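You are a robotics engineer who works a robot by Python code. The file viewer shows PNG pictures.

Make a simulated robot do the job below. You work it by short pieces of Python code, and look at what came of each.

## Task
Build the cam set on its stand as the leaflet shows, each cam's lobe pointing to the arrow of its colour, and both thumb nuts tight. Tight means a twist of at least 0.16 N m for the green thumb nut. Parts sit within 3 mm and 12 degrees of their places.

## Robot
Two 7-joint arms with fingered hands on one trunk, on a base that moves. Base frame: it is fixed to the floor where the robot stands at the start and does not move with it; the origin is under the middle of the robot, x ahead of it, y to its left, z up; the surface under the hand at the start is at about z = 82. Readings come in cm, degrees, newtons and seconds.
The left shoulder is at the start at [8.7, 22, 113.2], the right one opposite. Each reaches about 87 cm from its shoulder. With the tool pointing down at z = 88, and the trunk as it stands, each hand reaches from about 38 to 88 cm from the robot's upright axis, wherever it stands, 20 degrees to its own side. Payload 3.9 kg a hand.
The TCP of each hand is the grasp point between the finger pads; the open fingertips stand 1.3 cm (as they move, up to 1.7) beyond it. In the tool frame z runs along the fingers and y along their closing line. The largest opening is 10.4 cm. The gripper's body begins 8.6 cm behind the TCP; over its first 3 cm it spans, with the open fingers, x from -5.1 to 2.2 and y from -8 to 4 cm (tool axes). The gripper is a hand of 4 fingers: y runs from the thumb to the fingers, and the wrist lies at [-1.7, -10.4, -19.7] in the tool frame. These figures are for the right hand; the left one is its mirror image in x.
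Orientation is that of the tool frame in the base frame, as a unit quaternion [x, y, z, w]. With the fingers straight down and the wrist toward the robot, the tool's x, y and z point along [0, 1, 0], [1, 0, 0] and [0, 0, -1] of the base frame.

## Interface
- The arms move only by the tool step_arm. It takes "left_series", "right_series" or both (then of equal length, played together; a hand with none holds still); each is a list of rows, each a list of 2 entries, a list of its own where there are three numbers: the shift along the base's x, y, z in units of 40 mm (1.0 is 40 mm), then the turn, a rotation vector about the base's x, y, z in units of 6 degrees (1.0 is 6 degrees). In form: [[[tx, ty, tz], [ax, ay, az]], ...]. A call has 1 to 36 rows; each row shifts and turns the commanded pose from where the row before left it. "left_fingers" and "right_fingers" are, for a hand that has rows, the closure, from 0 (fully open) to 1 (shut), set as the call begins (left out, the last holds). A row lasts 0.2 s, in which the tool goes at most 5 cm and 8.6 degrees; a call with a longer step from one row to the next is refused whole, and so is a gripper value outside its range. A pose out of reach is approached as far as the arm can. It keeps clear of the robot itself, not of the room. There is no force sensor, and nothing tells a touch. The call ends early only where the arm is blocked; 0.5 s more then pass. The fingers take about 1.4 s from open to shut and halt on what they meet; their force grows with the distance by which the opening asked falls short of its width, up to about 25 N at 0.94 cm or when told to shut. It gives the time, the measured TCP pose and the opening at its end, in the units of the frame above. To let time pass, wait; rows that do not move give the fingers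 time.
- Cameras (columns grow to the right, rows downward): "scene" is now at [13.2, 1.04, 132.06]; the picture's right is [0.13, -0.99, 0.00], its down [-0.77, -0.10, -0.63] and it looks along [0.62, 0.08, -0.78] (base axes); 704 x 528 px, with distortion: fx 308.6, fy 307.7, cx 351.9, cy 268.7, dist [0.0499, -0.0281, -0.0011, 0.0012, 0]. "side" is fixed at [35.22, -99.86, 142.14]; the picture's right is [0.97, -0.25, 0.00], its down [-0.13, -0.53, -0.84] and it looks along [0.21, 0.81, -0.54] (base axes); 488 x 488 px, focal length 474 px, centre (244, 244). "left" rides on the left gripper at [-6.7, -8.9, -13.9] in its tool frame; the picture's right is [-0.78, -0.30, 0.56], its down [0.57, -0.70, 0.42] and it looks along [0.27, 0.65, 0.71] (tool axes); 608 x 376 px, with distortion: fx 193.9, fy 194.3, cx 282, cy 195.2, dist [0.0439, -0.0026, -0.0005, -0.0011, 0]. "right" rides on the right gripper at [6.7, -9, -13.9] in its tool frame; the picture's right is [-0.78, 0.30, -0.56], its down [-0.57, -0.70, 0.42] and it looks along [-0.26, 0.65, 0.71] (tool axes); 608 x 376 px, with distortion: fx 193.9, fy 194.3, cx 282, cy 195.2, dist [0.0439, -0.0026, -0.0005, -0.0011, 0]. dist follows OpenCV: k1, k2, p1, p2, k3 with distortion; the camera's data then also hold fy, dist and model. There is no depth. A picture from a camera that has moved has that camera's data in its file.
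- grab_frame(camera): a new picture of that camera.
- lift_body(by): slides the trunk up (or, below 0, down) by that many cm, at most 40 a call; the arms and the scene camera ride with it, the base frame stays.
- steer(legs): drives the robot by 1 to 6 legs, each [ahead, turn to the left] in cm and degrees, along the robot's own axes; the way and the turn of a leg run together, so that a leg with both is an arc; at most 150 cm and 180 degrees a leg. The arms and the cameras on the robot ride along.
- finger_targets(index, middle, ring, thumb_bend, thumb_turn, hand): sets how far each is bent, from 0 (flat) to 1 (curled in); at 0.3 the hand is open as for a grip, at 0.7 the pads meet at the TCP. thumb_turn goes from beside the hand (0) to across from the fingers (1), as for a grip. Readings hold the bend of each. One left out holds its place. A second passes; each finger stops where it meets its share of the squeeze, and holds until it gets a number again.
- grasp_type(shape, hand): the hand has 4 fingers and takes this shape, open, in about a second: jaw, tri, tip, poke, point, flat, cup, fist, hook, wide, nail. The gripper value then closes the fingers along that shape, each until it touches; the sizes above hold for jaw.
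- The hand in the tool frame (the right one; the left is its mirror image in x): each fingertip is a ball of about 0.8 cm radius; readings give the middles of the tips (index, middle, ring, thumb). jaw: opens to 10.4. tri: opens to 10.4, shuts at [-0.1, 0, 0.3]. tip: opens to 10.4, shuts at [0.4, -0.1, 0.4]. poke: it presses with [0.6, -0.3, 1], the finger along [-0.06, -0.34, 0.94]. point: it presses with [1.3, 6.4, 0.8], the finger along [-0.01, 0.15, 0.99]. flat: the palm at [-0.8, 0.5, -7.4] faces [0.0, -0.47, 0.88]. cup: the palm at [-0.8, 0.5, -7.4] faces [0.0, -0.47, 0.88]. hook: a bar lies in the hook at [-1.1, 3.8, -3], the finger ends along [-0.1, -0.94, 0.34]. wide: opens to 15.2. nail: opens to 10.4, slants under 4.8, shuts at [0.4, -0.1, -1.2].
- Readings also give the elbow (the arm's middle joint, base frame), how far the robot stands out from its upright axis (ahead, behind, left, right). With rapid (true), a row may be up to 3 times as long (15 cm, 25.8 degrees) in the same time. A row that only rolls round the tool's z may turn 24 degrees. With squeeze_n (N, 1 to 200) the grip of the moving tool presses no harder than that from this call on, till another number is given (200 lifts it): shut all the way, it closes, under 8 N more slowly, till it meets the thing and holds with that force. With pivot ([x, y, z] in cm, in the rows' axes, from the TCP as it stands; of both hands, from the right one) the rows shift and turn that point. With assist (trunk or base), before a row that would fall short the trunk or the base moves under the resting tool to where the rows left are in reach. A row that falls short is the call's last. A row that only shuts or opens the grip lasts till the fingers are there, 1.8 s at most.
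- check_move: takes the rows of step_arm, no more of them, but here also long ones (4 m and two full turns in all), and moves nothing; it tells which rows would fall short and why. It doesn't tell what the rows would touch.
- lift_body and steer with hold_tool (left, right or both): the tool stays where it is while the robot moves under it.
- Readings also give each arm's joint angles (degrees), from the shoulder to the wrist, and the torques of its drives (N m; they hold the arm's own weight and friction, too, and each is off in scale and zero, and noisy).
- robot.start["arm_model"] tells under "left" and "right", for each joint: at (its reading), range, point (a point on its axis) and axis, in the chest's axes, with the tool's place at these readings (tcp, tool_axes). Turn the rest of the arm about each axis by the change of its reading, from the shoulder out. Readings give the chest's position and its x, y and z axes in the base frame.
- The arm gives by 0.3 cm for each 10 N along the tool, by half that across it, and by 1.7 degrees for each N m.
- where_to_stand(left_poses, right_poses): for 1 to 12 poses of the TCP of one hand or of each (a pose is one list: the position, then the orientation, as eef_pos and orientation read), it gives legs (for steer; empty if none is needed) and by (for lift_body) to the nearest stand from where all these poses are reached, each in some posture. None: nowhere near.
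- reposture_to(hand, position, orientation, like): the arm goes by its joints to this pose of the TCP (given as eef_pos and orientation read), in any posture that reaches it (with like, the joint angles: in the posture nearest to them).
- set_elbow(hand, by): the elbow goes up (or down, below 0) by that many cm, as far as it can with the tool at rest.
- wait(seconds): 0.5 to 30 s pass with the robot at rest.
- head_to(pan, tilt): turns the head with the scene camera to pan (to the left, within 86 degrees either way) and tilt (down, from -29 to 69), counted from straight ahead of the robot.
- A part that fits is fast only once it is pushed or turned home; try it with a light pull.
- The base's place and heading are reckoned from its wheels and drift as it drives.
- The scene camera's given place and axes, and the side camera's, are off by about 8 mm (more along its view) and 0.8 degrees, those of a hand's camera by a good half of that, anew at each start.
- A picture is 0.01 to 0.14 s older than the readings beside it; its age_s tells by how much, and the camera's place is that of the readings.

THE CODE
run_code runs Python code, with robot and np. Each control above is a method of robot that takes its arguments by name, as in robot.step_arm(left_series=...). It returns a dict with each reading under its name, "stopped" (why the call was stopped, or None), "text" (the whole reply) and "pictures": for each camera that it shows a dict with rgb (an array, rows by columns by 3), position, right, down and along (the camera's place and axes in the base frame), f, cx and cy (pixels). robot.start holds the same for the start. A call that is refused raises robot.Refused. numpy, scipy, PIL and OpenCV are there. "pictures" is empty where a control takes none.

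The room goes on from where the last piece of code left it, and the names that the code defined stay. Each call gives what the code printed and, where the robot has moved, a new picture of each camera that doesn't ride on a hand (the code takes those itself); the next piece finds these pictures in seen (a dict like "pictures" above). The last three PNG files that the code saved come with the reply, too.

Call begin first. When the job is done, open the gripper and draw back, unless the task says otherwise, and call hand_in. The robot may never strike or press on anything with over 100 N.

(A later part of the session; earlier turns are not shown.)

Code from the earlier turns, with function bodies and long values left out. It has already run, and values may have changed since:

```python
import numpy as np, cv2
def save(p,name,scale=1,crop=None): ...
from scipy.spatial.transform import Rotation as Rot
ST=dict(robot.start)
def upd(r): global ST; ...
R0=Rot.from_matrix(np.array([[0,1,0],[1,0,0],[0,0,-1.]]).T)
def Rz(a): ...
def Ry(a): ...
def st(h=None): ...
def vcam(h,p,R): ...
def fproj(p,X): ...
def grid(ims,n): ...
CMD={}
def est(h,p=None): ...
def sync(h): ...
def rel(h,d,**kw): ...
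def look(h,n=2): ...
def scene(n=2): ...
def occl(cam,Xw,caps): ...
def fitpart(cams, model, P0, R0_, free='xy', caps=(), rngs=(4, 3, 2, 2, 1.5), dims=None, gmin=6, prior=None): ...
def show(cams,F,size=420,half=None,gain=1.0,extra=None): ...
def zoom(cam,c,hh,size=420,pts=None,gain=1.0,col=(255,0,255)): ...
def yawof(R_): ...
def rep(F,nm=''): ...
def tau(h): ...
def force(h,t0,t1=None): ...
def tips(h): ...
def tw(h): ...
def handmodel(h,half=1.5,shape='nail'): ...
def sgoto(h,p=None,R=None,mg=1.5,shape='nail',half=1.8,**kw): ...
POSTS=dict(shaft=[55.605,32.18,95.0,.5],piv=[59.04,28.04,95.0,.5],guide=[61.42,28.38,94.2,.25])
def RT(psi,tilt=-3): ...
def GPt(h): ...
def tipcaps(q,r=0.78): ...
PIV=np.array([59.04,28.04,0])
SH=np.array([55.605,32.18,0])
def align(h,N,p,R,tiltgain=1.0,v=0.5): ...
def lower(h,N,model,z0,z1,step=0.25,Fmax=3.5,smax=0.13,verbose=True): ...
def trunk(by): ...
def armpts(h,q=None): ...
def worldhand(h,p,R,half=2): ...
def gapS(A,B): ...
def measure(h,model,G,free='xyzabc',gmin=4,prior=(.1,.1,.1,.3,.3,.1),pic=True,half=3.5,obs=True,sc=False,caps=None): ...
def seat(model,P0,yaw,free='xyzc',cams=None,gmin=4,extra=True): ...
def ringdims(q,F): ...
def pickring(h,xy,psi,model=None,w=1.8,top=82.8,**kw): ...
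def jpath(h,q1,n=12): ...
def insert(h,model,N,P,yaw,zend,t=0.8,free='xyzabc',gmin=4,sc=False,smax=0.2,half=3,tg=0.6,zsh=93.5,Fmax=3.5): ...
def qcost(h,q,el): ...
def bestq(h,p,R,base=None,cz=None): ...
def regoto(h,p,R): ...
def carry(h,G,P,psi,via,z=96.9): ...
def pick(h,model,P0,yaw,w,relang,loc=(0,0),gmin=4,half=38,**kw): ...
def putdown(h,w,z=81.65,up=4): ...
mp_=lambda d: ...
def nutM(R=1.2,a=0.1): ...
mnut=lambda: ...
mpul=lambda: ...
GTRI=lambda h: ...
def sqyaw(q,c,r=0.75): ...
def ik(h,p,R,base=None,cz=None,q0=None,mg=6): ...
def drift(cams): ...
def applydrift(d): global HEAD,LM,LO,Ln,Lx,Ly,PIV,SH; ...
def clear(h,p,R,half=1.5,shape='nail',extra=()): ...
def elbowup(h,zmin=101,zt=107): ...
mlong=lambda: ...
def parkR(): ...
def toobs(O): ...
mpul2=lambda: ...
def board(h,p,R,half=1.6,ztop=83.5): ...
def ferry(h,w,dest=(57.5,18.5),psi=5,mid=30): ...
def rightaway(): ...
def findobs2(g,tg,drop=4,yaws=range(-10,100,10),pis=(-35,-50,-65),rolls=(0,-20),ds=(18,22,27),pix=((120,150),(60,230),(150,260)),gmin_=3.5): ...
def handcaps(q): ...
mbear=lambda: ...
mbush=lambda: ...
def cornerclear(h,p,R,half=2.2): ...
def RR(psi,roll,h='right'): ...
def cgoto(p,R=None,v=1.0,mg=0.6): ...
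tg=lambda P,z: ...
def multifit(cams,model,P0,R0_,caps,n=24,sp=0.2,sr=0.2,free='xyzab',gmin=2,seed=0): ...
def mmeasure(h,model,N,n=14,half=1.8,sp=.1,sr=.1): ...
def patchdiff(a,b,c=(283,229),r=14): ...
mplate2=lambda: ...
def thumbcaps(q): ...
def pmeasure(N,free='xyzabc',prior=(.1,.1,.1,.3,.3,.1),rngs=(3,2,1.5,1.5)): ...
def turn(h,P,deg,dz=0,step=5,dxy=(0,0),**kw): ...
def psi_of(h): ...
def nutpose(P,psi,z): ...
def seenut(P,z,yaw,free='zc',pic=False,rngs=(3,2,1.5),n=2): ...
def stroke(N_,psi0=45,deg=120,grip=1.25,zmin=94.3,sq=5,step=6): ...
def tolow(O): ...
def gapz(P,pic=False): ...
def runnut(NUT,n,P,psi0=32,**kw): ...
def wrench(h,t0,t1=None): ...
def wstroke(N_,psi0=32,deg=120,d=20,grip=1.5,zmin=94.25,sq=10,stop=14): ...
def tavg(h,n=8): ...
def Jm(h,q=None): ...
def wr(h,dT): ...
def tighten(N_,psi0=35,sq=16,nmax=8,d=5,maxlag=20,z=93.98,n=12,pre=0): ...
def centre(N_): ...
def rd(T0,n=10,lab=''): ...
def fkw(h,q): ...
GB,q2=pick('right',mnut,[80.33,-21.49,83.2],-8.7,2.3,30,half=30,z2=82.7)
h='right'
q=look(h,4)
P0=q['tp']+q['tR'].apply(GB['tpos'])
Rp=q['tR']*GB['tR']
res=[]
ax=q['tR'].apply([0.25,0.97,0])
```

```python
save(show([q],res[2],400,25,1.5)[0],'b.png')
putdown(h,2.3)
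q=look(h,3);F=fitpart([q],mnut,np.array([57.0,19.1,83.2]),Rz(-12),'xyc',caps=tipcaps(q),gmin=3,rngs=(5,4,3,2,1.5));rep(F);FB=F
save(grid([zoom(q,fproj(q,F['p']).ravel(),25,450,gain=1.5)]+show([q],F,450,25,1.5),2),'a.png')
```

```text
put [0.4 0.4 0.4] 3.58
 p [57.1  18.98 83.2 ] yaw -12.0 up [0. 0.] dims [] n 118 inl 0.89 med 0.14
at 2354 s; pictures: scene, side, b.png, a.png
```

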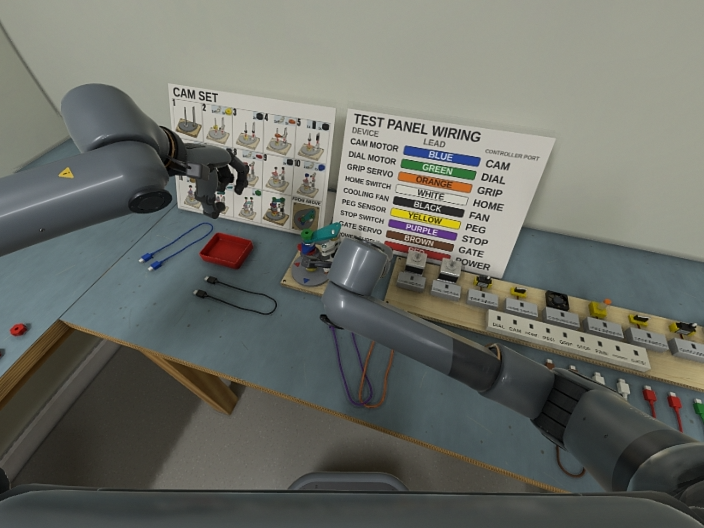

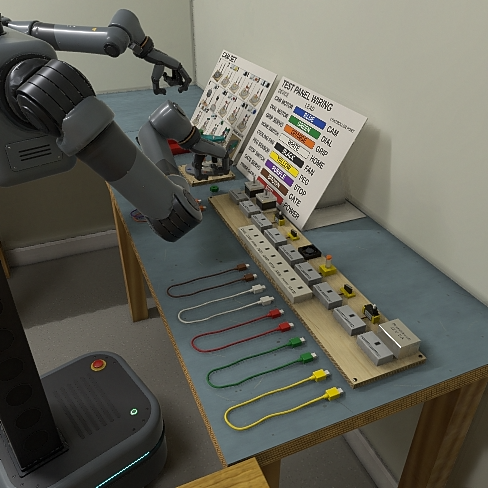

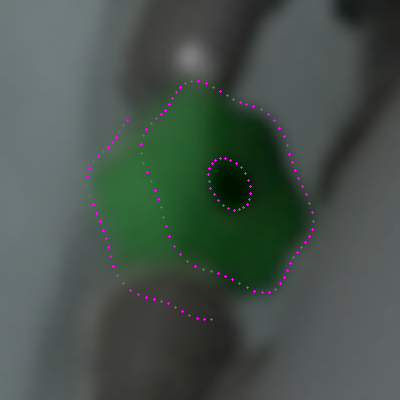

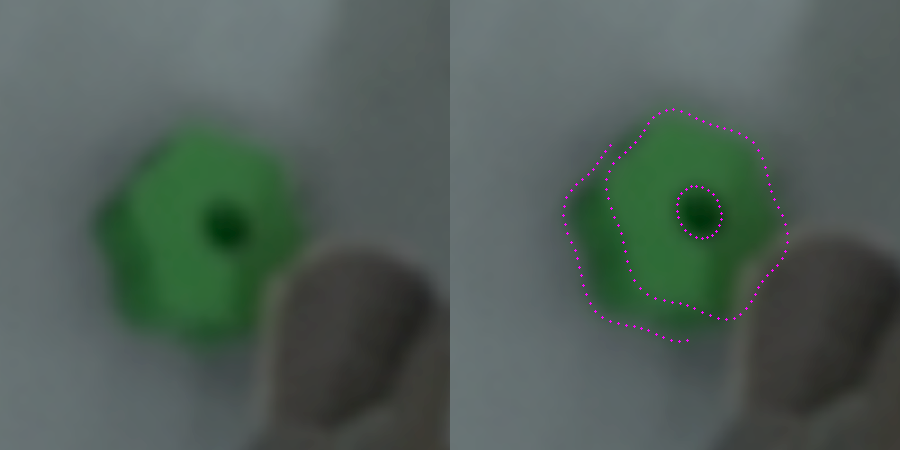

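```python
rel('right',[0,0,3],v=1.5);rightaway()
print(POSTS)
for ps in(-30,0,10,30):
    R=RT(ps);p=np.r_[(np.array([57.1,18.98,0])-R.apply(GPt('left')))[:2],81.3]
    q_,e,el=ik('left',p,R,q0=ST['left_joint angles']);A=armpts('left',q_)
    print(ps,clear('left',p,R),round(e,2),np.round(q_),el,'forearm to stack',min(np.linalg.norm(a[:3]-np.r_[SH[:2],96])-a[3] for a in A).round(1))
```

```text
elbow right [42.52, -16.41, 96.7] -> [50.29, -18.55, 105.54] [-0.05  0.12  0.03]
right [ 72.91  -6.03 103.06] [0.45 0.87 0.19 0.1 ] w 3.25 q [11.8, 114.2, -37.9, 122.0, -14.4, -11.7, 120.1] elb [37.32, -40.52, 129.99]
base [8.07, 0.53, 25.1] chest [8.08, 0.01, 119.47] t 2360.5
{'shaft': [55.678489096110496, 32.03561977592933, 95.0, 0.5], 'piv': [59.09998651650534, 27.884453626251453, 95.0, 0.5], 'guide': [61.4810813033262, 28.216699944778163, 94.2, 0.25]}
-30 {'leaf': 6.51, 'shaft': 4.22, 'piv': 2.71, 'guide': 4.48, 'low': 81.76, 'wall': 25.03} 0.0 [ 47.  41. -71. 105.  42. -44.  24.] [ 29.27  36.22 105.48] forearm to stack 5.1
0 {'leaf': 6.26, 'shaft': 7.09, 'piv': 3.02, 'guide': 3.75, 'low': 81.76, 'wall': 25.51} 0.01 [ 43.  36. -73. 107.  16. -61.  63.] [ 28.25  34.54 102.78] forearm to stack 10.3
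10 {'leaf': 6.08, 'shaft': 7.18, 'piv': 2.58, 'guide': 3.48, 'low': 81.76, 'wall': 25.32} 0.02 [ 43.  34. -74. 106.  12. -68.  73.] [ 28.52  33.42 102.33] forearm to stack 11.9
30 {'leaf': 6.13, 'shaft': 6.42, 'piv': 2.14, 'guide': 3.74, 'low': 81.76, 'wall': 25.43} 0.0 [ 45.  28. -76. 103.   9. -84.  91.] [ 29.42  30.35 101.7 ] forearm to stack 13.9
at 2360 s; pictures: scene, side
```

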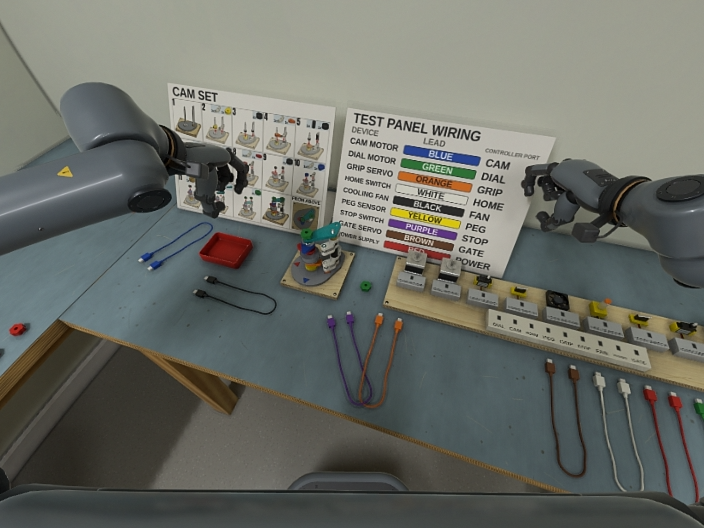

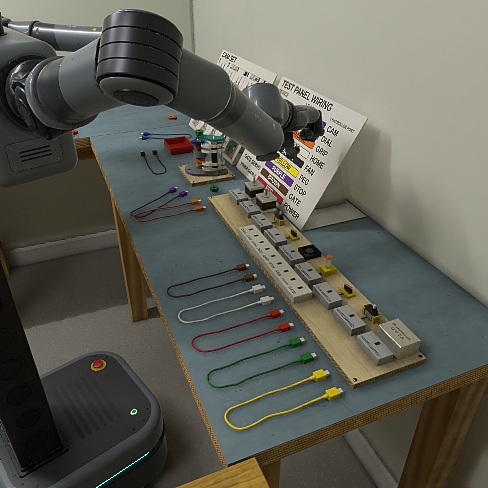

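```python
for ps in(-30,10,30):
    R=RT(ps);p=np.r_[(np.array([57.1,18.98,0])-R.apply(GPt('left')))[:2],81.3];W=worldhand('left',p,R);S=handmodel('left',1.8,'nail')
    d=np.linalg.norm(W[:,:3]-np.c_[np.full(len(W),PIV[0]),np.full(len(W),PIV[1]),np.minimum(W[:,2],94.2)],axis=1)-W[:,3];i=np.argsort(d)[:3]
    print(ps,[(W[k].round(1).tolist(),S[k].round(1).tolist(),d[k].round(1)) for k in i])
sc_=scene(3);save(zoom(sc_,(330,265),60,600),'a.png')
```

```text
-30 [([56.5, 24.0, 91.8, 1.5], [3.6, -2.7, -10.6, 1.5], np.float64(3.2)), ([57.3, 23.5, 91.4, 1.4], [3.6, -1.8, -10.2, 1.4], np.float64(3.3)), ([55.7, 24.5, 92.2, 1.5], [3.6, -3.6, -11.1, 1.5], np.float64(3.3))]
10 [([59.6, 23.5, 89.7, 1.3], [3.6, 3.5, -8.2, 1.3], np.float64(3.1)), ([58.9, 23.4, 89.8, 1.3], [3.6, 2.8, -8.4, 1.3], np.float64(3.2)), ([58.2, 23.3, 90.0, 1.3], [3.6, 2.1, -8.6, 1.3], np.float64(3.3))]
30 [([57.9, 24.1, 89.7, 1.3], [3.6, 3.5, -8.2, 1.3], np.float64(2.6)), ([58.4, 24.3, 89.8, 1.0], [3.5, 4.0, -8.3, 1.0], np.float64(2.7)), ([58.2, 24.1, 88.1, 1.0], [3.4, 3.7, -6.7, 1.0], np.float64(2.9))]
at 2360 s; pictures: a.png
```

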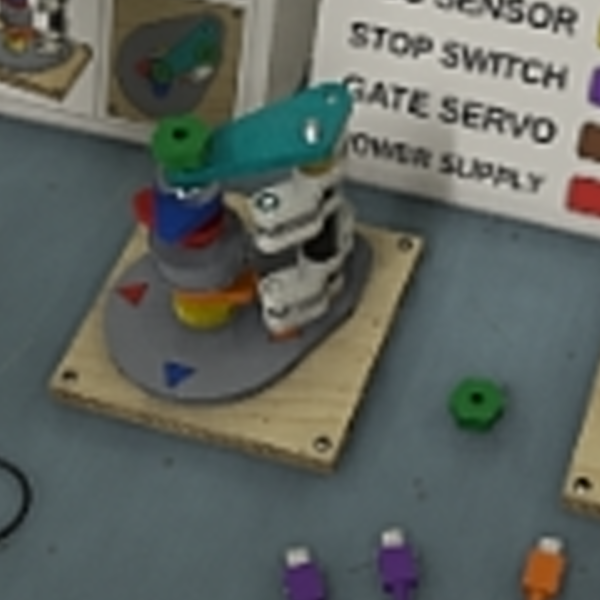

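```python
h='left'
sgoto(h,[52,30,103],RT(15),v=2);sgoto(h,[56,18,100],RT(20),v=2);st(h)
sgoto(h,[57,18.2,88],RT(22),v=1.5);st(h)
GL,q2=pick('left',mnut,[57.1,18.98,83.2],-12,2.3,24,half=30,z2=82.7);st(h)
```

```text
left [56.07 18.1  99.99] [0.57 0.82 0.02 0.01] w 3.43 q [63.8, 37.6, -66.8, 122.7, 34.2, -94.4, 84.5] elb [25.64, 44.24, 112.15]
base [8.07, 0.53, 25.1] chest [8.05, 0.03, 119.65] t 2364.4
left [57.14 18.15 88.  ] [0.56 0.83 0.02 0.01] w 3.43 q [56.6, 34.3, -78.6, 112.4, 20.5, -83.3, 90.1] elb [24.4, 42.99, 107.76]
base [8.07, 0.53, 25.1] chest [8.04, 0.06, 119.62] t 2366.5
hover p [57.09 18.97 83.2 ] yaw -9.7 up [0. 0.] dims [] n 96 inl 1.00 med 0.10
psi 26.5
centred [-0.01 -0.03 -0.  ] p [57.08 19.   83.2 ] yaw -11.3 up [0. 0.] dims [] n 96 inl 0.96 med 0.15
touch [-2.  -0.   6.5] z 81.54
tip gap 3.72 3.75
 p [57.   19.1  83.71] yaw -18.6 up [ 0.01 -0.02] dims [] n 95 inl 0.96 med 0.14
[-0.38 -0.11 -1.53] [[-0.95, 1.58, -1.16], [0.04, -2.03, -1.31]]
left [57.   19.49 82.2 ] [0.53 0.85 0.02 0.01] w 1.88 q [52.3, 32.2, -82.0, 105.5, 14.9, -80.0, 94.6] elb [23.38, 41.86, 105.19]
base [8.07, 0.53, 25.1] chest [8.02, -0.1, 119.58] t 2375.0
at 2375 s; pictures: scene, side, a.png
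```

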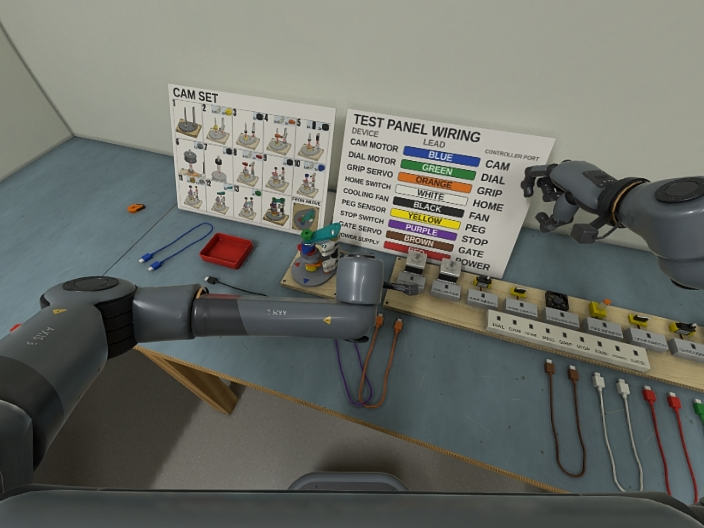

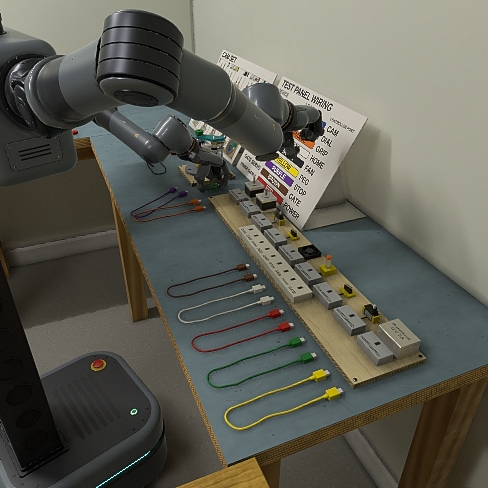

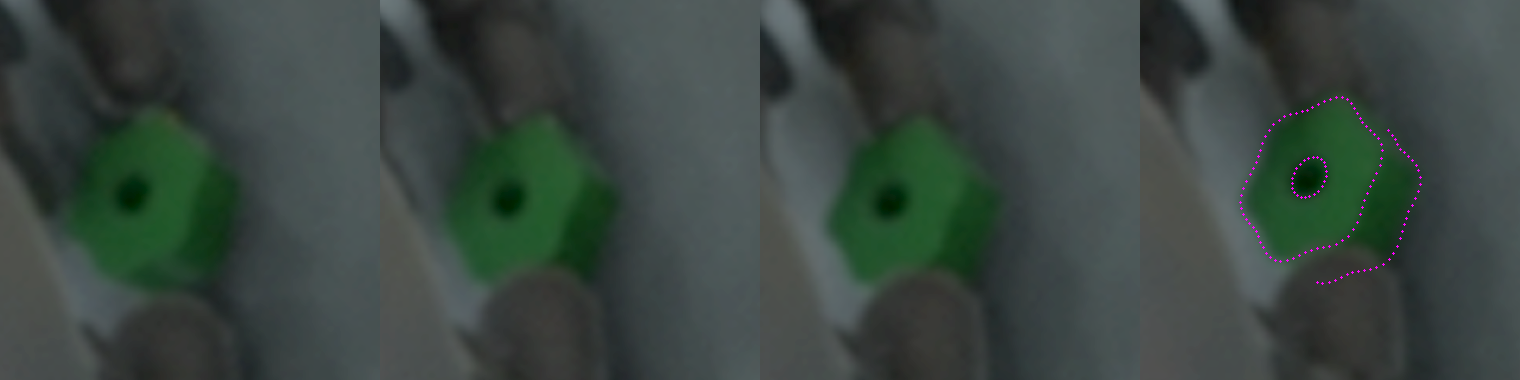

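```python
h='left'
rel(h,[0,-0.8,3],v=0.8);print(tw(h));rel(h,[0,-0.5,13],v=1.3);print(tw(h))
trunk(8)
def nutgap(ps,z,half=1.8,P=PIV):
    p,R=nutpose(P,ps,z);S=handmodel('left',half,'nail');C=p+R.apply(S[:,:3])
    dr=np.maximum(np.linalg.norm(C[:,:2]-SH[:2],axis=1)-1.23,0);dz=np.maximum(C[:,2]-95.44,0)
    return (np.hypot(dr,dz)-S[:,3]).min()
for ps in range(-80,131,15):
    p,R=nutpose(PIV,ps,94.3);q_,e,el=ik('left',p,R,q0=ST['left_joint angles']);o=clear('left',p,R,2.4)
    print(ps,'leaf',o['leaf'],'nutgap',[round(nutgap(ps,z,hf),2) for z,hf in((94.5,1.8),(94.5,2.4),(94,1.8),(94,2.4))],round(e,2),np.round(q_).astype(int),el.round(0))
```

```text
3.75
3.75
left [57.16 18.09 98.17] [0.53 0.85 0.02 0.01] w 1.88 q [57.7, 32.8, -76.1, 113.1, 22.5, -89.2, 92.2] elb [24.97, 42.23, 115.85]
right [ 72.93  -6.01 102.86] [0.45 0.87 0.19 0.1 ] w 3.25 q [9.5, 99.1, -42.3, 116.6, -22.7, -15.9, 115.0] elb [39.1, -41.74, 130.53]
base [8.07, 0.53, 25.1] chest [8.08, 0.01, 127.63] t 2380.6
-80 leaf 11.21 nutgap [np.float64(1.09), np.float64(1.05), np.float64(0.94), np.float64(0.91)] 0.0 [ 71  41 -75  75 121 -61 -71] [ 35.  33. 124.]
-65 leaf 10.67 nutgap [np.float64(0.2), np.float64(0.03), np.float64(-0.1), np.float64(-0.31)] 0.0 [ 72  47 -80  86 117 -47 -53] [ 34.  36. 125.]
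-50 leaf 10.38 nutgap [np.float64(-0.12), np.float64(-0.26), np.float64(-0.62), np.float64(-0.7)] 0.0 [ 75  52 -88  96 105 -33 -29] [ 34.  37. 127.]
-35 leaf 10.36 nutgap [np.float64(-0.1), np.float64(-0.2), np.float64(-0.57), np.float64(-0.65)] 0.02 [ 73  55 -90 103  75 -27   9] [ 32.  39. 127.]
-20 leaf 10.45 nutgap [np.float64(0.45), np.float64(0.41), np.float64(0.23), np.float64(0.19)] 0.03 [ 63  55 -83 107  49 -36  37] [ 31.  40. 123.]
-5 leaf 9.79 nutgap [np.float64(1.42), np.float64(1.41), np.float64(1.3), np.float64(1.33)] 0.02 [ 57  53 -78 109  34 -47  57] [ 30.  40. 120.]
10 leaf 9.45 nutgap [np.float64(2.26), np.float64(2.29), np.float64(1.9), np.float64(1.9)] 0.01 [ 54  49 -76 109  26 -60  72] [ 30.  39. 118.]
25 leaf 9.44 nutgap [np.float64(1.89), np.float64(1.89), np.float64(1.44), np.float64(1.44)] 0.03 [ 54  44 -75 108  22 -73  85] [ 31.  37. 117.]
40 leaf 9.78 nutgap [np.float64(1.75), np.float64(1.75), np.float64(1.27), np.float64(1.27)] 0.03 [ 54  38 -74 105  21 -85  96] [ 32.  34. 115.]
55 leaf 10.43 nutgap [np.float64(1.73), np.float64(1.73), np.float64(1.24), np.float64(1.24)] 0.0 [ 54  32 -73 101  22 -96 107] [ 32.  31. 114.]
70 leaf 11.2 nutgap [np.float64(1.73), np.float64(1.73), np.float64(1.23), np.float64(1.23)] 0.01 [  54   26  -70   94   23 -106  116] [ 33.  28. 113.]
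85 leaf 12.04 nutgap [np.float64(1.72), np.float64(1.72), np.float64(1.26), np.float64(1.26)] 0.0 [  66   25  -80   89   42 -109  136] [ 36.  26. 118.]
100 leaf 12.98 nutgap [np.float64(1.45), np.float64(1.34), np.float64(1.04), np.float64(1.04)] 0.0 [  75   22  -87   83   60 -109  151] [ 37.  23. 122.]
115 leaf 11.16 nutgap [np.float64(0.58), np.float64(0.33), np.float64(0.43), np.float64(0.12)] 0.0 [  80   17  -90   73   74 -109  162] [ 38.  21. 124.]
130 leaf 9.62 nutgap [np.float64(0.04), np.float64(-0.12), np.float64(-0.25), np.float64(-0.62)] 0.82 [  85   10  -94   57   88 -109  166] [ 37.  16. 125.]
at 2381 s; pictures: scene, side
```

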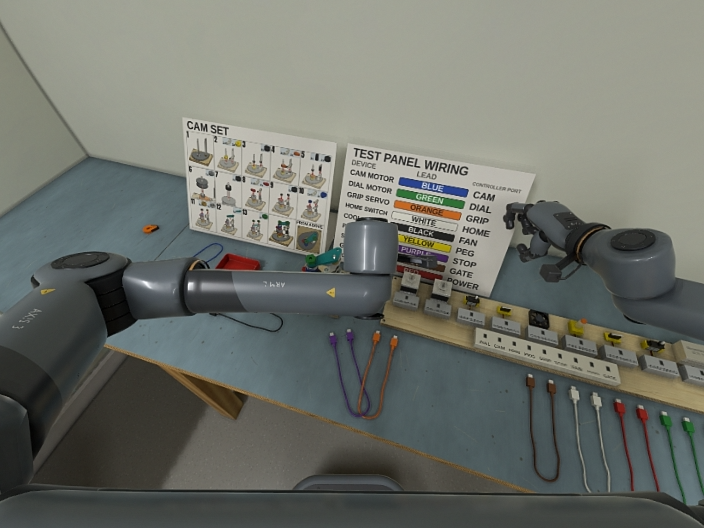

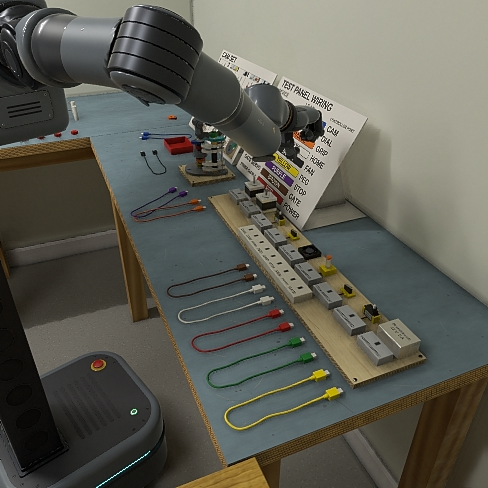

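```python
h='left'
sgoto(h,[58.5,24,98.6],RT(45),v=1.2,w=5,mg=1)
p,R=nutpose(PIV,60,96.8);sgoto(h,p+[0,0,1.3],R,v=1.2,w=5,mg=1);st(h);print(tw(h))
h='right'
pt=np.array([70,-16,104.]);Rt=Rz(15)*Ry(-25)*R0
sgoto(h,pt,Rt,v=2);st(h)
qa=np.array(ST['right_joint angles']);qb,e2,el=ik('right',pt,Rt,q0=np.array([-11,45,7,131,35,-60,37.]));print(qb,el)
ok=True
for s in np.linspace(0,1,9):
    p,R,E=fkw('right',qa+(qb-qa)*s);o=clear('right',p,R);g_=gapS(worldhand('right',p,R),np.vstack([worldhand('left',*CMD['left']),armpts('left')]));print(p.round(1),o['leaf'],o['low'],round(g_,1));ok&=o['leaf']>7 and o['low']>95 and g_>6
if ok:
    r=robot.reposture_to(hand='right',position=list(pt),orientation=list(Rt.as_quat()),like=[float(x) for x in qb]);upd(r);sync(h);st(h);print(r['stopped'])
```

```text
left [58.82 28.31 98.17] [0.26 0.97 0.02 0.01] w 1.88 q [55.7, 31.0, -68.7, 102.2, 24.9, -104.4, 108.2] elb [25.07, 41.73, 115.1]
base [8.07, 0.53, 25.1] chest [8.09, 0.07, 127.55] t 2383.4
3.75
right [ 69.91 -15.98 104.13] [0.59 0.77 0.17 0.13] w 3.25 q [-1.6, 125.9, -44.7, 126.8, -34.0, -33.0, 153.4] elb [36.43, -38.66, 142.55]
base [8.07, 0.53, 25.1] chest [8.08, 0.03, 127.55] t 2385.2
[-23.98  40.83   9.29 134.2   14.32 -50.6   33.3 ] [ -1.86 -41.2  107.18]
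[ 70.  -16.  104.1] 99.0 103.31 25.3
[ 69.7 -11.3 103.3] 13.5 102.41 22.1
[ 69.6  -7.9 103.5] 13.34 102.45 19.7
[ 69.7  -6.  104.2] 13.39 103.08 17.9
[ 70.1  -5.5 105.1] 13.48 103.91 17.3
[ 70.6  -6.5 105.7] 13.52 104.56 17.8
[ 70.9  -8.7 105.9] 13.55 104.76 19.4
[ 70.8 -12.  105.3] 99.0 104.32 22.0
[ 70. -16. 104.] 99.0 103.16 25.3
right [ 69.98 -16.14 103.92] [0.6  0.77 0.17 0.13] w 3.25 q [-23.9, 40.3, 9.4, 134.0, 14.4, -50.4, 32.8] elb [23.41, -38.02, 106.96]
base [8.07, 0.53, 25.1] chest [8.01, 0.02, 127.67] t 2388.4
None
at 2388 s; pictures: scene, side
```

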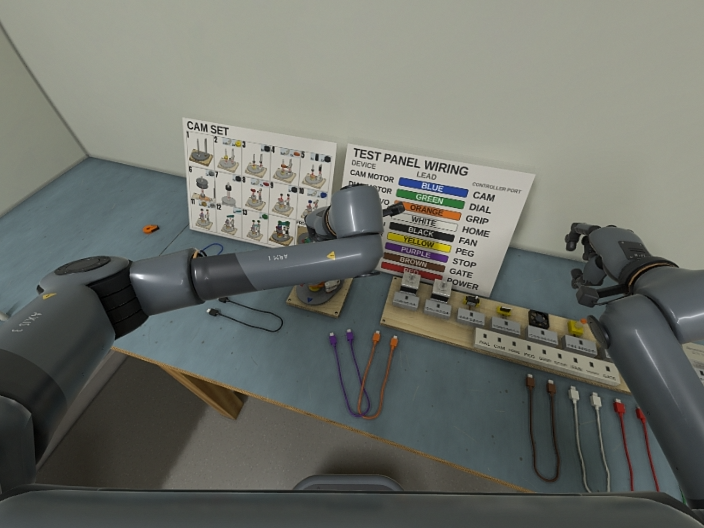

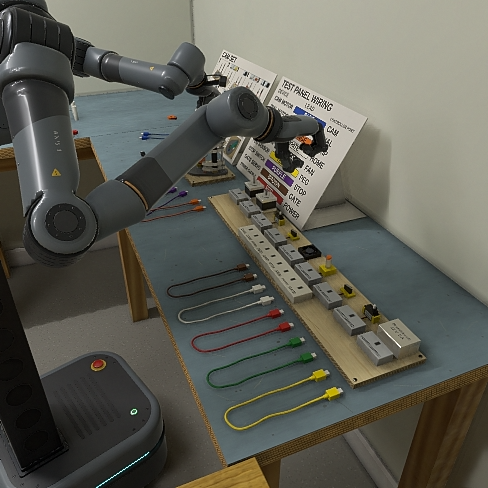

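```python
PS=[-15,10,35,60,75]
LH={};
for ps in PS:
    p,R=nutpose(PIV,ps,94.0);q_,e,el=ik('left',p,R,q0=ST['left_joint angles']);LH[ps]=(worldhand('left',p,R),armpts('left',q_))
tg=np.r_[PIV[:2],95.0];out=[]
ring=tg+np.array([[1.0*np.cos(a),1.0*np.sin(a),z] for a in np.arange(0,6.2,.785) for z in(0.3,-.5)])
for y in(10,20,30,40):
  for pi in(-55,-45,-35):
    R=Rz(y)*Ry(pi)*R0
    for x in(60,63,66):
      for yy in(4,8,12,16):
        for z in(92,94,97):
            p=np.array([x,yy,z],float);o=clear('right',p,R)
            if min(v for k,v in o.items() if k!='low')<3.5 or o['low']<89.0: continue
            cam=vcam('right',p,R);uv=fproj(cam,tg).ravel()
            if not(40<uv[0]<240 and 40<uv[1]<330): continue
            q_,e,el=ik('right',p,R,q0=np.array([10,35,-30,120,10,-60,50.]))
            if e>0.1 or abs(q_[5])<20: continue
            W=np.vstack([worldhand('right',p,R),armpts('right',q_)])
            gp=[gapS(W,np.vstack(LH[ps])) for ps in PS]
            if min(gp)<3: continue
            H=worldhand('right',p,R);vis=[1-occl(cam,ring,[(x_[:3],x_[3]) for x_ in np.vstack([H,LH[ps][0]])]).mean() for ps in(-15,60)]
            dv=cam['position']-tg;out.append((np.linalg.norm(dv),p,R,(y,pi,x,yy,z,round(min(gp),1),np.round(vis,2).tolist(),cam['position'].round(1).tolist(),uv.round().tolist(),round(el[2]))))
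out.sort(key=lambda t:t[0]);print(len(out))
for o in out[:14]: print(round(o[0],1),o[3])
```

```text
115
12.7 (10, -35, 66, 16, 92, np.float64(3.7), [0.0, 0.0], [49.7, 20.0, 98.2], [112.0, 91.0], 100)
13.0 (10, -45, 66, 16, 92, np.float64(4.3), [0.0, 0.0], [48.9, 19.8, 95.5], [129.0, 79.0], 99)
15.0 (20, -35, 66, 16, 92, np.float64(4.2), [0.0, 0.0], [49.3, 17.1, 98.2], [131.0, 90.0], 100)
15.1 (10, -35, 63, 16, 92, np.float64(4.0), [0.0, 0.0], [46.7, 20.0, 98.2], [158.0, 107.0], 99)
15.4 (20, -45, 66, 16, 92, np.float64(4.3), [0.0, 0.0], [48.5, 16.8, 95.5], [141.0, 86.0], 99)
15.5 (10, -45, 63, 16, 92, np.float64(4.3), [0.0, 0.0], [45.9, 19.8, 95.5], [165.0, 104.0], 99)
15.7 (20, -55, 66, 16, 94, np.float64(3.0), [0.0, 0.0], [48.1, 16.7, 94.6], [127.0, 110.0], 99)
17.1 (20, -35, 63, 16, 92, np.float64(4.0), [0.0, 0.0], [46.3, 17.1, 98.2], [173.0, 108.0], 100)
17.2 (30, -35, 66, 16, 92, np.float64(4.1), [0.0, 0.0], [49.3, 14.2, 98.2], [152.0, 94.0], 100)
17.5 (10, -35, 63, 12, 92, np.float64(4.7), [0.0, 0.0], [46.7, 16.0, 98.2], [95.0, 57.0], 100)
17.6 (20, -45, 63, 16, 92, np.float64(4.3), [0.0, 0.0], [45.5, 16.8, 95.5], [175.0, 110.0], 99)
17.6 (10, -35, 60, 16, 92, np.float64(4.0), [0.0, 0.0], [43.7, 20.0, 98.2], [186.0, 115.0], 99)
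17.9 (10, -45, 63, 12, 92, np.float64(4.9), [0.0, 0.0], [45.9, 15.8, 95.5], [104.0, 58.0], 99)
18.0 (30, -55, 66, 16, 94, np.float64(3.1), [0.0, 0.0], [48.3, 13.6, 94.6], [140.0, 120.0], 99)
at 2388 s; pictures: none, as the robot has not moved
```

```python
for o in out[:14]:
    p,R=o[1:3];cam=vcam('right',p,R);H=worldhand('right',p,R);H=H[np.linalg.norm(H[:,:3]-cam['position'],axis=1)>6]
    print(round(o[0],1),o[3][:6],round(1-occl(cam,ring,[(x_[:3],x_[3]) for x_ in H]).mean(),2),[round(1-occl(cam,ring,[(x_[:3],x_[3]) for x_ in LH[ps][0]]).mean(),2) for ps in PS],clear('right',p,R))
```

```text
12.7 (10, -35, 66, 16, 92, np.float64(3.7)) 0.69 [np.float64(1.0), np.float64(0.81), np.float64(0.38), np.float64(0.44), np.float64(0.62)] {'leaf': 7.23, 'shaft': 11.95, 'piv': 11.05, 'guide': 11.35, 'low': 90.39, 'wall': 19.86}
13.0 (10, -45, 66, 16, 92, np.float64(4.3)) 1.0 [np.float64(1.0), np.float64(0.75), np.float64(0.44), np.float64(0.38), np.float64(0.62)] {'leaf': 7.85, 'shaft': 12.03, 'piv': 10.82, 'guide': 11.29, 'low': 89.64, 'wall': 20.88}
15.0 (20, -35, 66, 16, 92, np.float64(4.2)) 1.0 [np.float64(1.0), np.float64(0.88), np.float64(0.62), np.float64(0.31), np.float64(0.5)] {'leaf': 7.4, 'shaft': 14.76, 'piv': 11.81, 'guide': 11.18, 'low': 90.39, 'wall': 20.12}
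15.1 (10, -35, 63, 16, 92, np.float64(4.0)) 1.0 [np.float64(1.0), np.float64(0.62), np.float64(0.06), np.float64(0.5), np.float64(0.69)] {'leaf': 9.75, 'shaft': 13.6, 'piv': 10.56, 'guide': 10.37, 'low': 90.39, 'wall': 22.83}
15.4 (20, -45, 66, 16, 92, np.float64(4.3)) 1.0 [np.float64(1.0), np.float64(0.94), np.float64(0.5), np.float64(0.38), np.float64(0.5)] {'leaf': 8.02, 'shaft': 14.99, 'piv': 11.75, 'guide': 11.14, 'low': 89.64, 'wall': 21.12}
15.5 (10, -45, 63, 16, 92, np.float64(4.3)) 1.0 [np.float64(1.0), np.float64(0.69), np.float64(0.25), np.float64(0.56), np.float64(0.69)] {'leaf': 10.38, 'shaft': 13.84, 'piv': 10.49, 'guide': 10.36, 'low': 89.64, 'wall': 23.85}
15.7 (20, -55, 66, 16, 94, np.float64(3.0)) 1.0 [np.float64(1.0), np.float64(0.94), np.float64(0.5), np.float64(0.5), np.float64(0.5)] {'leaf': 9.64, 'shaft': 15.25, 'piv': 11.74, 'guide': 11.41, 'low': 90.92, 'wall': 21.71}
17.1 (20, -35, 63, 16, 92, np.float64(4.0)) 1.0 [np.float64(1.0), np.float64(0.75), np.float64(0.38), np.float64(0.38), np.float64(0.62)] {'leaf': 9.93, 'shaft': 15.57, 'piv': 10.29, 'guide': 10.04, 'low': 90.39, 'wall': 23.1}
17.2 (30, -35, 66, 16, 92, np.float64(4.1)) 1.0 [np.float64(1.0), np.float64(1.0), np.float64(0.62), np.float64(0.0), np.float64(0.38)] {'leaf': 7.62, 'shaft': 16.93, 'piv': 11.57, 'guide': 10.85, 'low': 90.39, 'wall': 20.45}
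17.5 (10, -35, 63, 12, 92, np.float64(4.7)) 0.56 [np.float64(1.0), np.float64(0.88), np.float64(0.5), np.float64(0.38), np.float64(0.5)] {'leaf': 10.31, 'shaft': 16.78, 'piv': 14.29, 'guide': 14.24, 'low': 90.39, 'wall': 23.37}
17.6 (20, -45, 63, 16, 92, np.float64(4.3)) 1.0 [np.float64(1.0), np.float64(0.75), np.float64(0.44), np.float64(0.38), np.float64(0.62)] {'leaf': 10.54, 'shaft': 15.47, 'piv': 10.24, 'guide': 10.13, 'low': 89.64, 'wall': 24.09}
17.6 (10, -35, 60, 16, 92, np.float64(4.0)) 1.0 [np.float64(1.0), np.float64(0.56), np.float64(0.06), np.float64(0.5), np.float64(0.75)] {'leaf': 12.28, 'shaft': 14.59, 'piv': 9.56, 'guide': 9.91, 'low': 90.39, 'wall': 25.8}
17.9 (10, -45, 63, 12, 92, np.float64(4.9)) 0.75 [np.float64(1.0), np.float64(0.81), np.float64(0.5), np.float64(0.38), np.float64(0.56)] {'leaf': 10.94, 'shaft': 17.01, 'piv': 14.19, 'guide': 14.25, 'low': 89.64, 'wall': 24.39}
18.0 (30, -55, 66, 16, 94, np.float64(3.1)) 1.0 [np.float64(1.0), np.float64(0.94), np.float64(0.69), np.float64(0.38), np.float64(0.5)] {'leaf': 9.65, 'shaft': 17.03, 'piv': 11.74, 'guide': 11.39, 'low': 90.92, 'wall': 21.91}
at 2388 s; pictures: none, as the robot has not moved
```

```python
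OP=(np.array([66,16,92.8]),Rz(20)*Ry(-45)*R0)
sgoto('right',[67,0,99],Rz(20)*Ry(-40)*R0,v=2);st('right');elbowup('right',100,104)
sgoto('right',OP[0]+[0,-5,2.5],OP[1],v=2);elbowup('right',100,104);sgoto('right',*OP,v=1.2);st('right')
h='left'
N=measure(h,mnut,GL,gmin=3,half=3.5)
```

```text
right [66.96  0.15 99.09] [0.54 0.77 0.28 0.2 ] w 3.25 q [-19.9, 12.6, -14.6, 123.2, -30.3, -30.7, 38.2] elb [19.41, -25.21, 100.14]
base [8.07, 0.53, 25.1] chest [8.01, 0.01, 127.69] t 2390.8
elbow right [22.73, -21.68, 98.92] -> [35.0, -29.82, 103.83] [-0.01 -0.04 -0.13]
right [66.03 15.99 92.95] [0.53 0.76 0.31 0.22] w 3.25 q [10.3, 30.2, -49.9, 95.9, -60.2, -53.5, 96.9] elb [35.74, -25.18, 101.89]
base [8.07, 0.53, 25.1] chest [8.01, 0.07, 127.63] t 2395.1
lm[46, 61] p [58.94 27.84 99.71] yaw 13.7 up [-0.02 -0.02] dims [] n 191 inl 0.71 med 0.29
   tpos [-0.43 -0.17 -1.61] cmd err [-0.15  0.01  0.  ] gap 3.71
at 2395 s; pictures: scene, side, a.png
```

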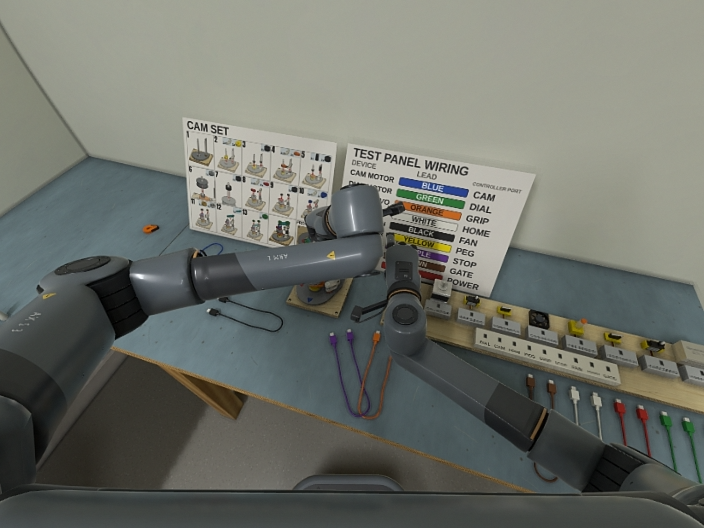

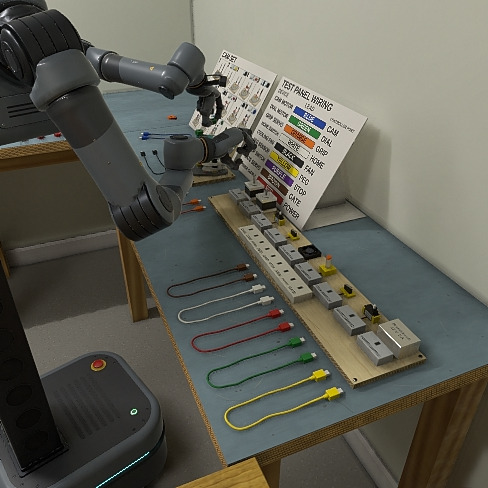

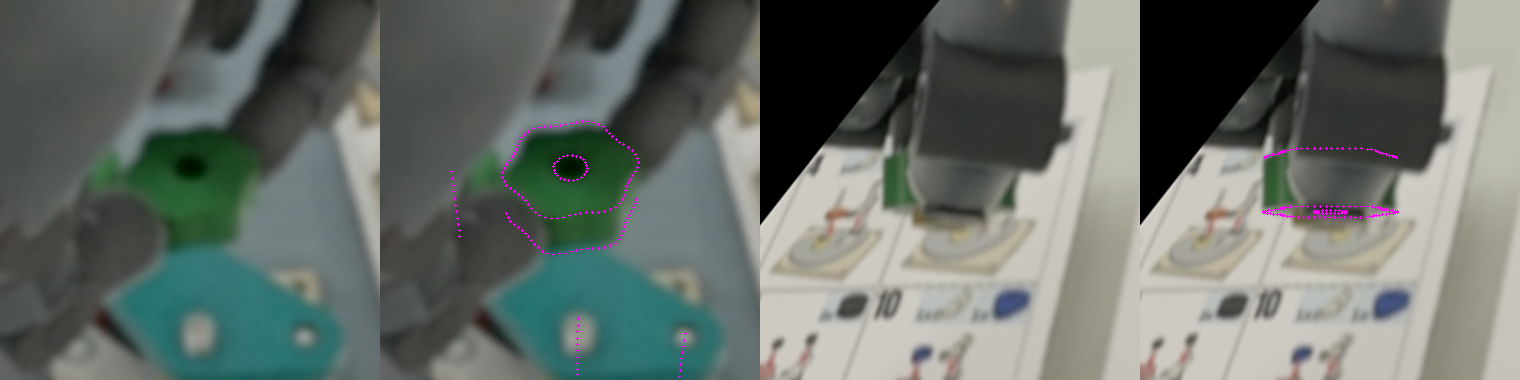

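```python
h='left'
align(h,N,np.r_[PIV[:2],96.9],Rz(yawof(N['R'])),tiltgain=0.7,v=0.7)
N=measure(h,mnut,N,gmin=3,half=2.6)
```

```text
lm[44, 58] p [59.18 27.86 96.96] yaw 14.2 up [-0.01 -0.  ] dims [] n 134 inl 0.87 med 0.20
   tpos [-0.42 -0.19 -1.64] cmd err [-0.05  0.01  0.03] gap 3.75
at 2397 s; pictures: scene, side, a.png
```

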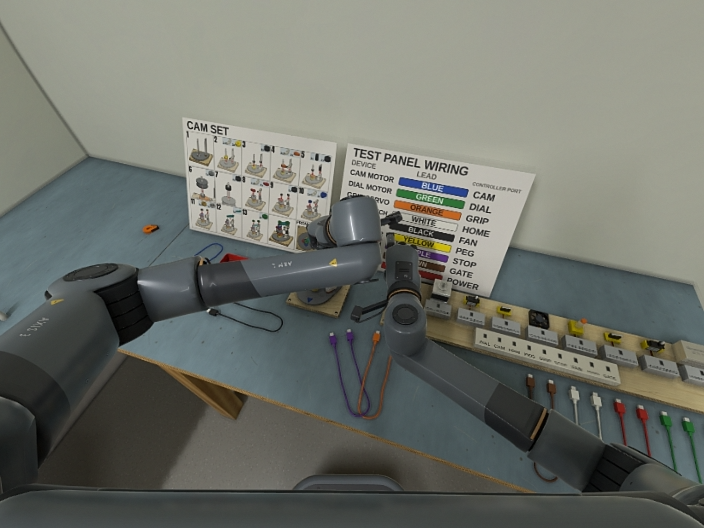

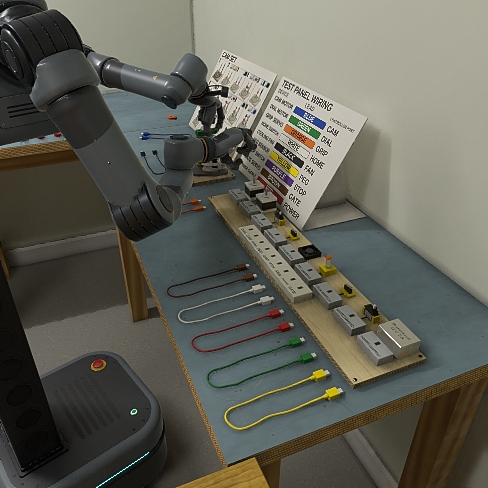

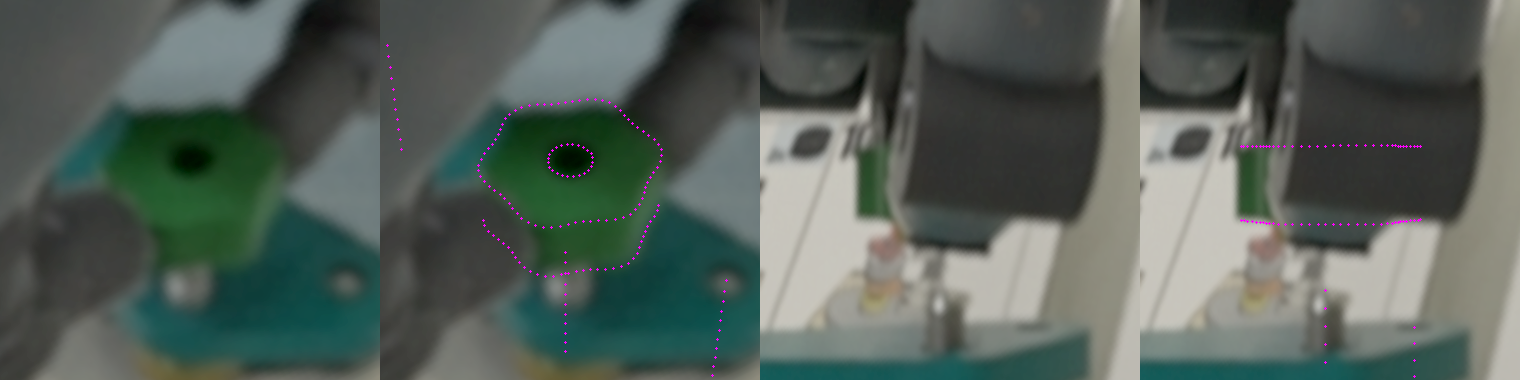

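```python
align(h,N,np.r_[PIV[:2],96.5],Rz(yawof(N['R'])),tiltgain=0.5,v=0.3)
N=measure(h,mnut,N,gmin=3,half=2.6)
```

```text
lm[43, 57] p [59.02 27.87 96.54] yaw 11.1 up [-0.  0.] dims [] n 134 inl 0.84 med 0.18
   tpos [-0.37 -0.2  -1.66] cmd err [-0.07 -0.02  0.05] gap 3.63
at 2397 s; pictures: scene, side, a.png
```

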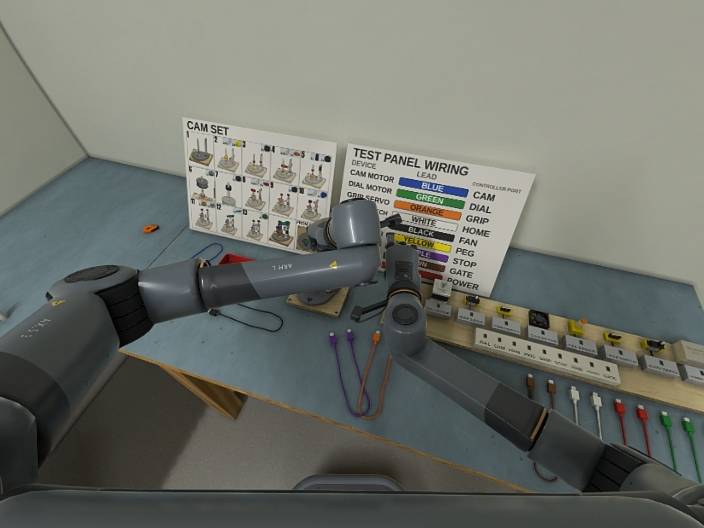

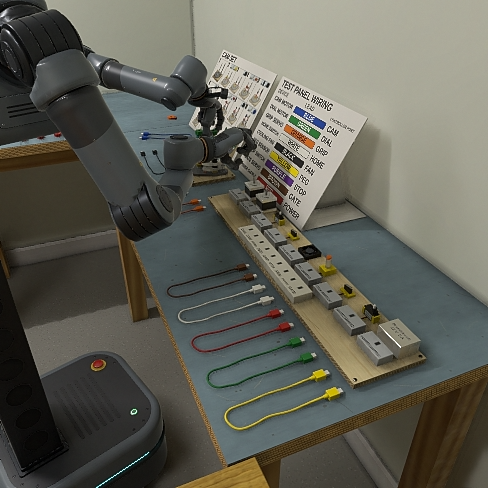

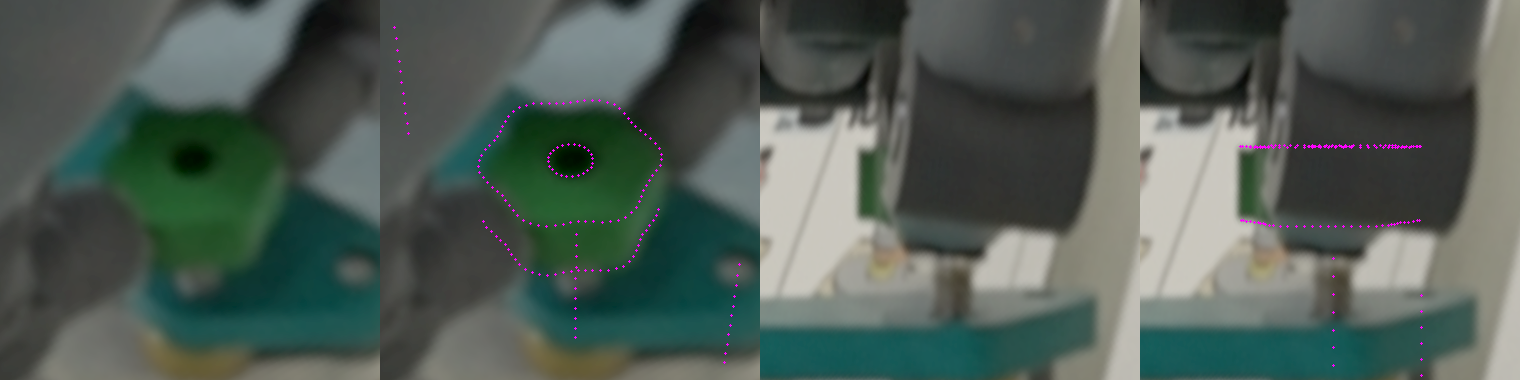

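```python
rel(h,[0.06,0.01,0],quiet=True)
N=measure(h,mnut,N,gmin=3,half=2.6,pic=False)
e=(PIV-N['p'])*[1,1,0];print('e',e)
if np.linalg.norm(e)>0.04: rel(h,0.7*e,quiet=True)
ok,z=lower(h,N,mnut,N['p'][2],95.9,step=0.12,Fmax=2.5,smax=0.12);print(ok,z)
N2=measure(h,mnut,N,gmin=3,half=2.6)
```

```text
lm[43, 57] p [59.04 27.87 96.51] yaw 11.3 up [ 0.01 -0.  ] dims [] n 136 inl 0.85 med 0.18
   tpos [-0.37 -0.2  -1.65] cmd err [-0.12 -0.03  0.03] gap 3.63
e [ 0.06  0.01 -0.  ]
96.39 [0. 0. 0.] slip 0.07 inl 0.86
96.27 [ 0.   0.1 -0.6] slip 0.06 inl 0.91
96.15 [ 0.1  0.2 -0.6] slip 0.06 inl 0.88
96.03 [-0.3 -0.1 -0.7] slip 0.05 inl 0.88
95.91 [ 1.2 -1.4 -1.8] slip 0.08 inl 0.86
95.90 [ 0.5 -2.5 -0.9] slip 0.09 inl 0.83
True 95.9
lm[41, 57] p [59.12 27.86 95.86] yaw 14.3 up [ 0.01 -0.  ] dims [] n 141 inl 0.80 med 0.22
   tpos [-0.43 -0.2  -1.62] cmd err [-0.13 -0.02  0.03] gap 3.77
at 2401 s; pictures: scene, side, a.png
```

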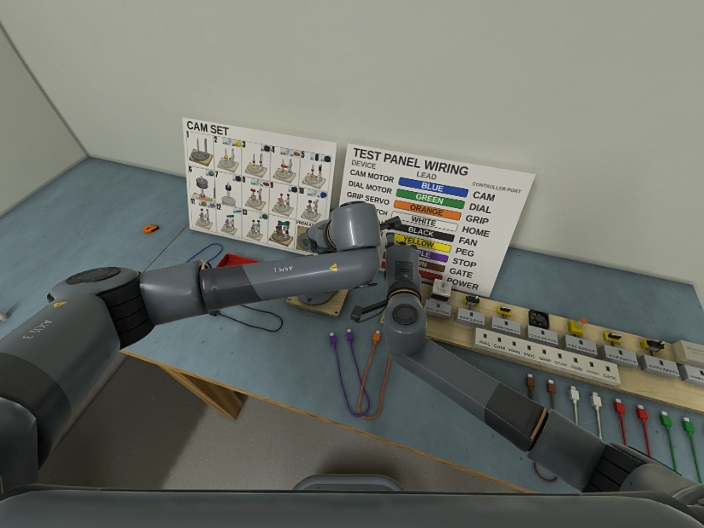

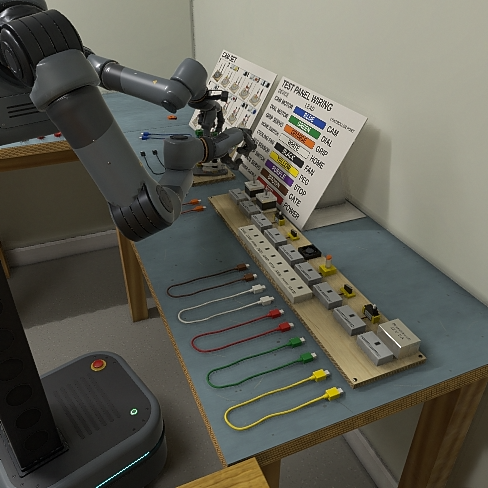

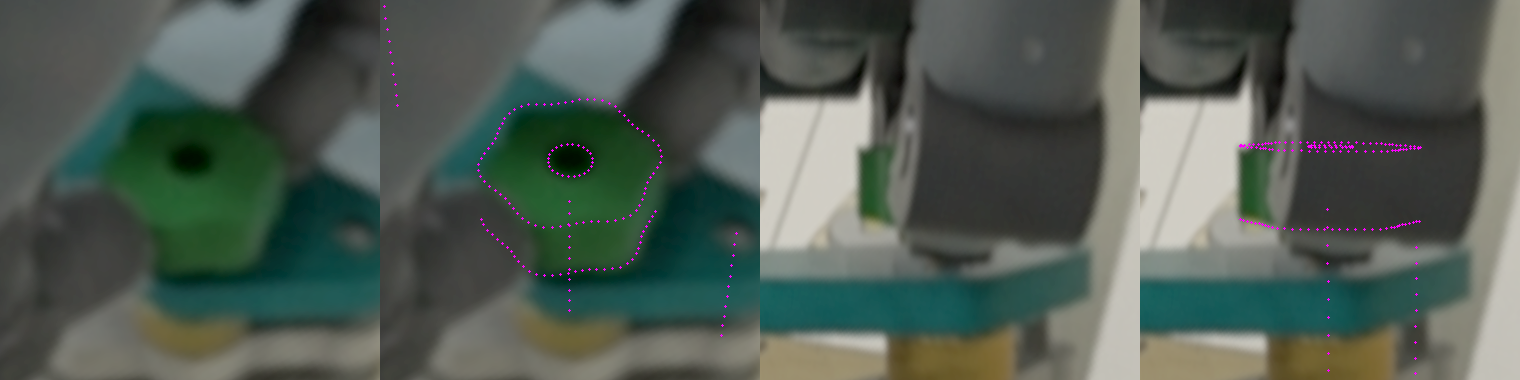

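```python
t0=tau(h);log=[]
for i in range(3):
    rel(h,[0,0,-0.06],quiet=True);Fo=force(h,t0);M_=measure(h,mnut,N2,gmin=3,half=2.6,pic=(i==2));print(Fo.round(1),'TCP z',round(est(h)[0][2],2))
    if Fo[2]>2: break
```

```text
lm[40, 57] p [59.13 27.87 95.86] yaw 13.8 up [ 0.01 -0.01] dims [] n 140 inl 0.87 med 0.21
   tpos [-0.42 -0.19 -1.64] cmd err [-0.11 -0.02  0.06] gap 3.77
[-1.7  0.7  2.5] TCP z 94.31
at 2401 s; pictures: scene, side
```

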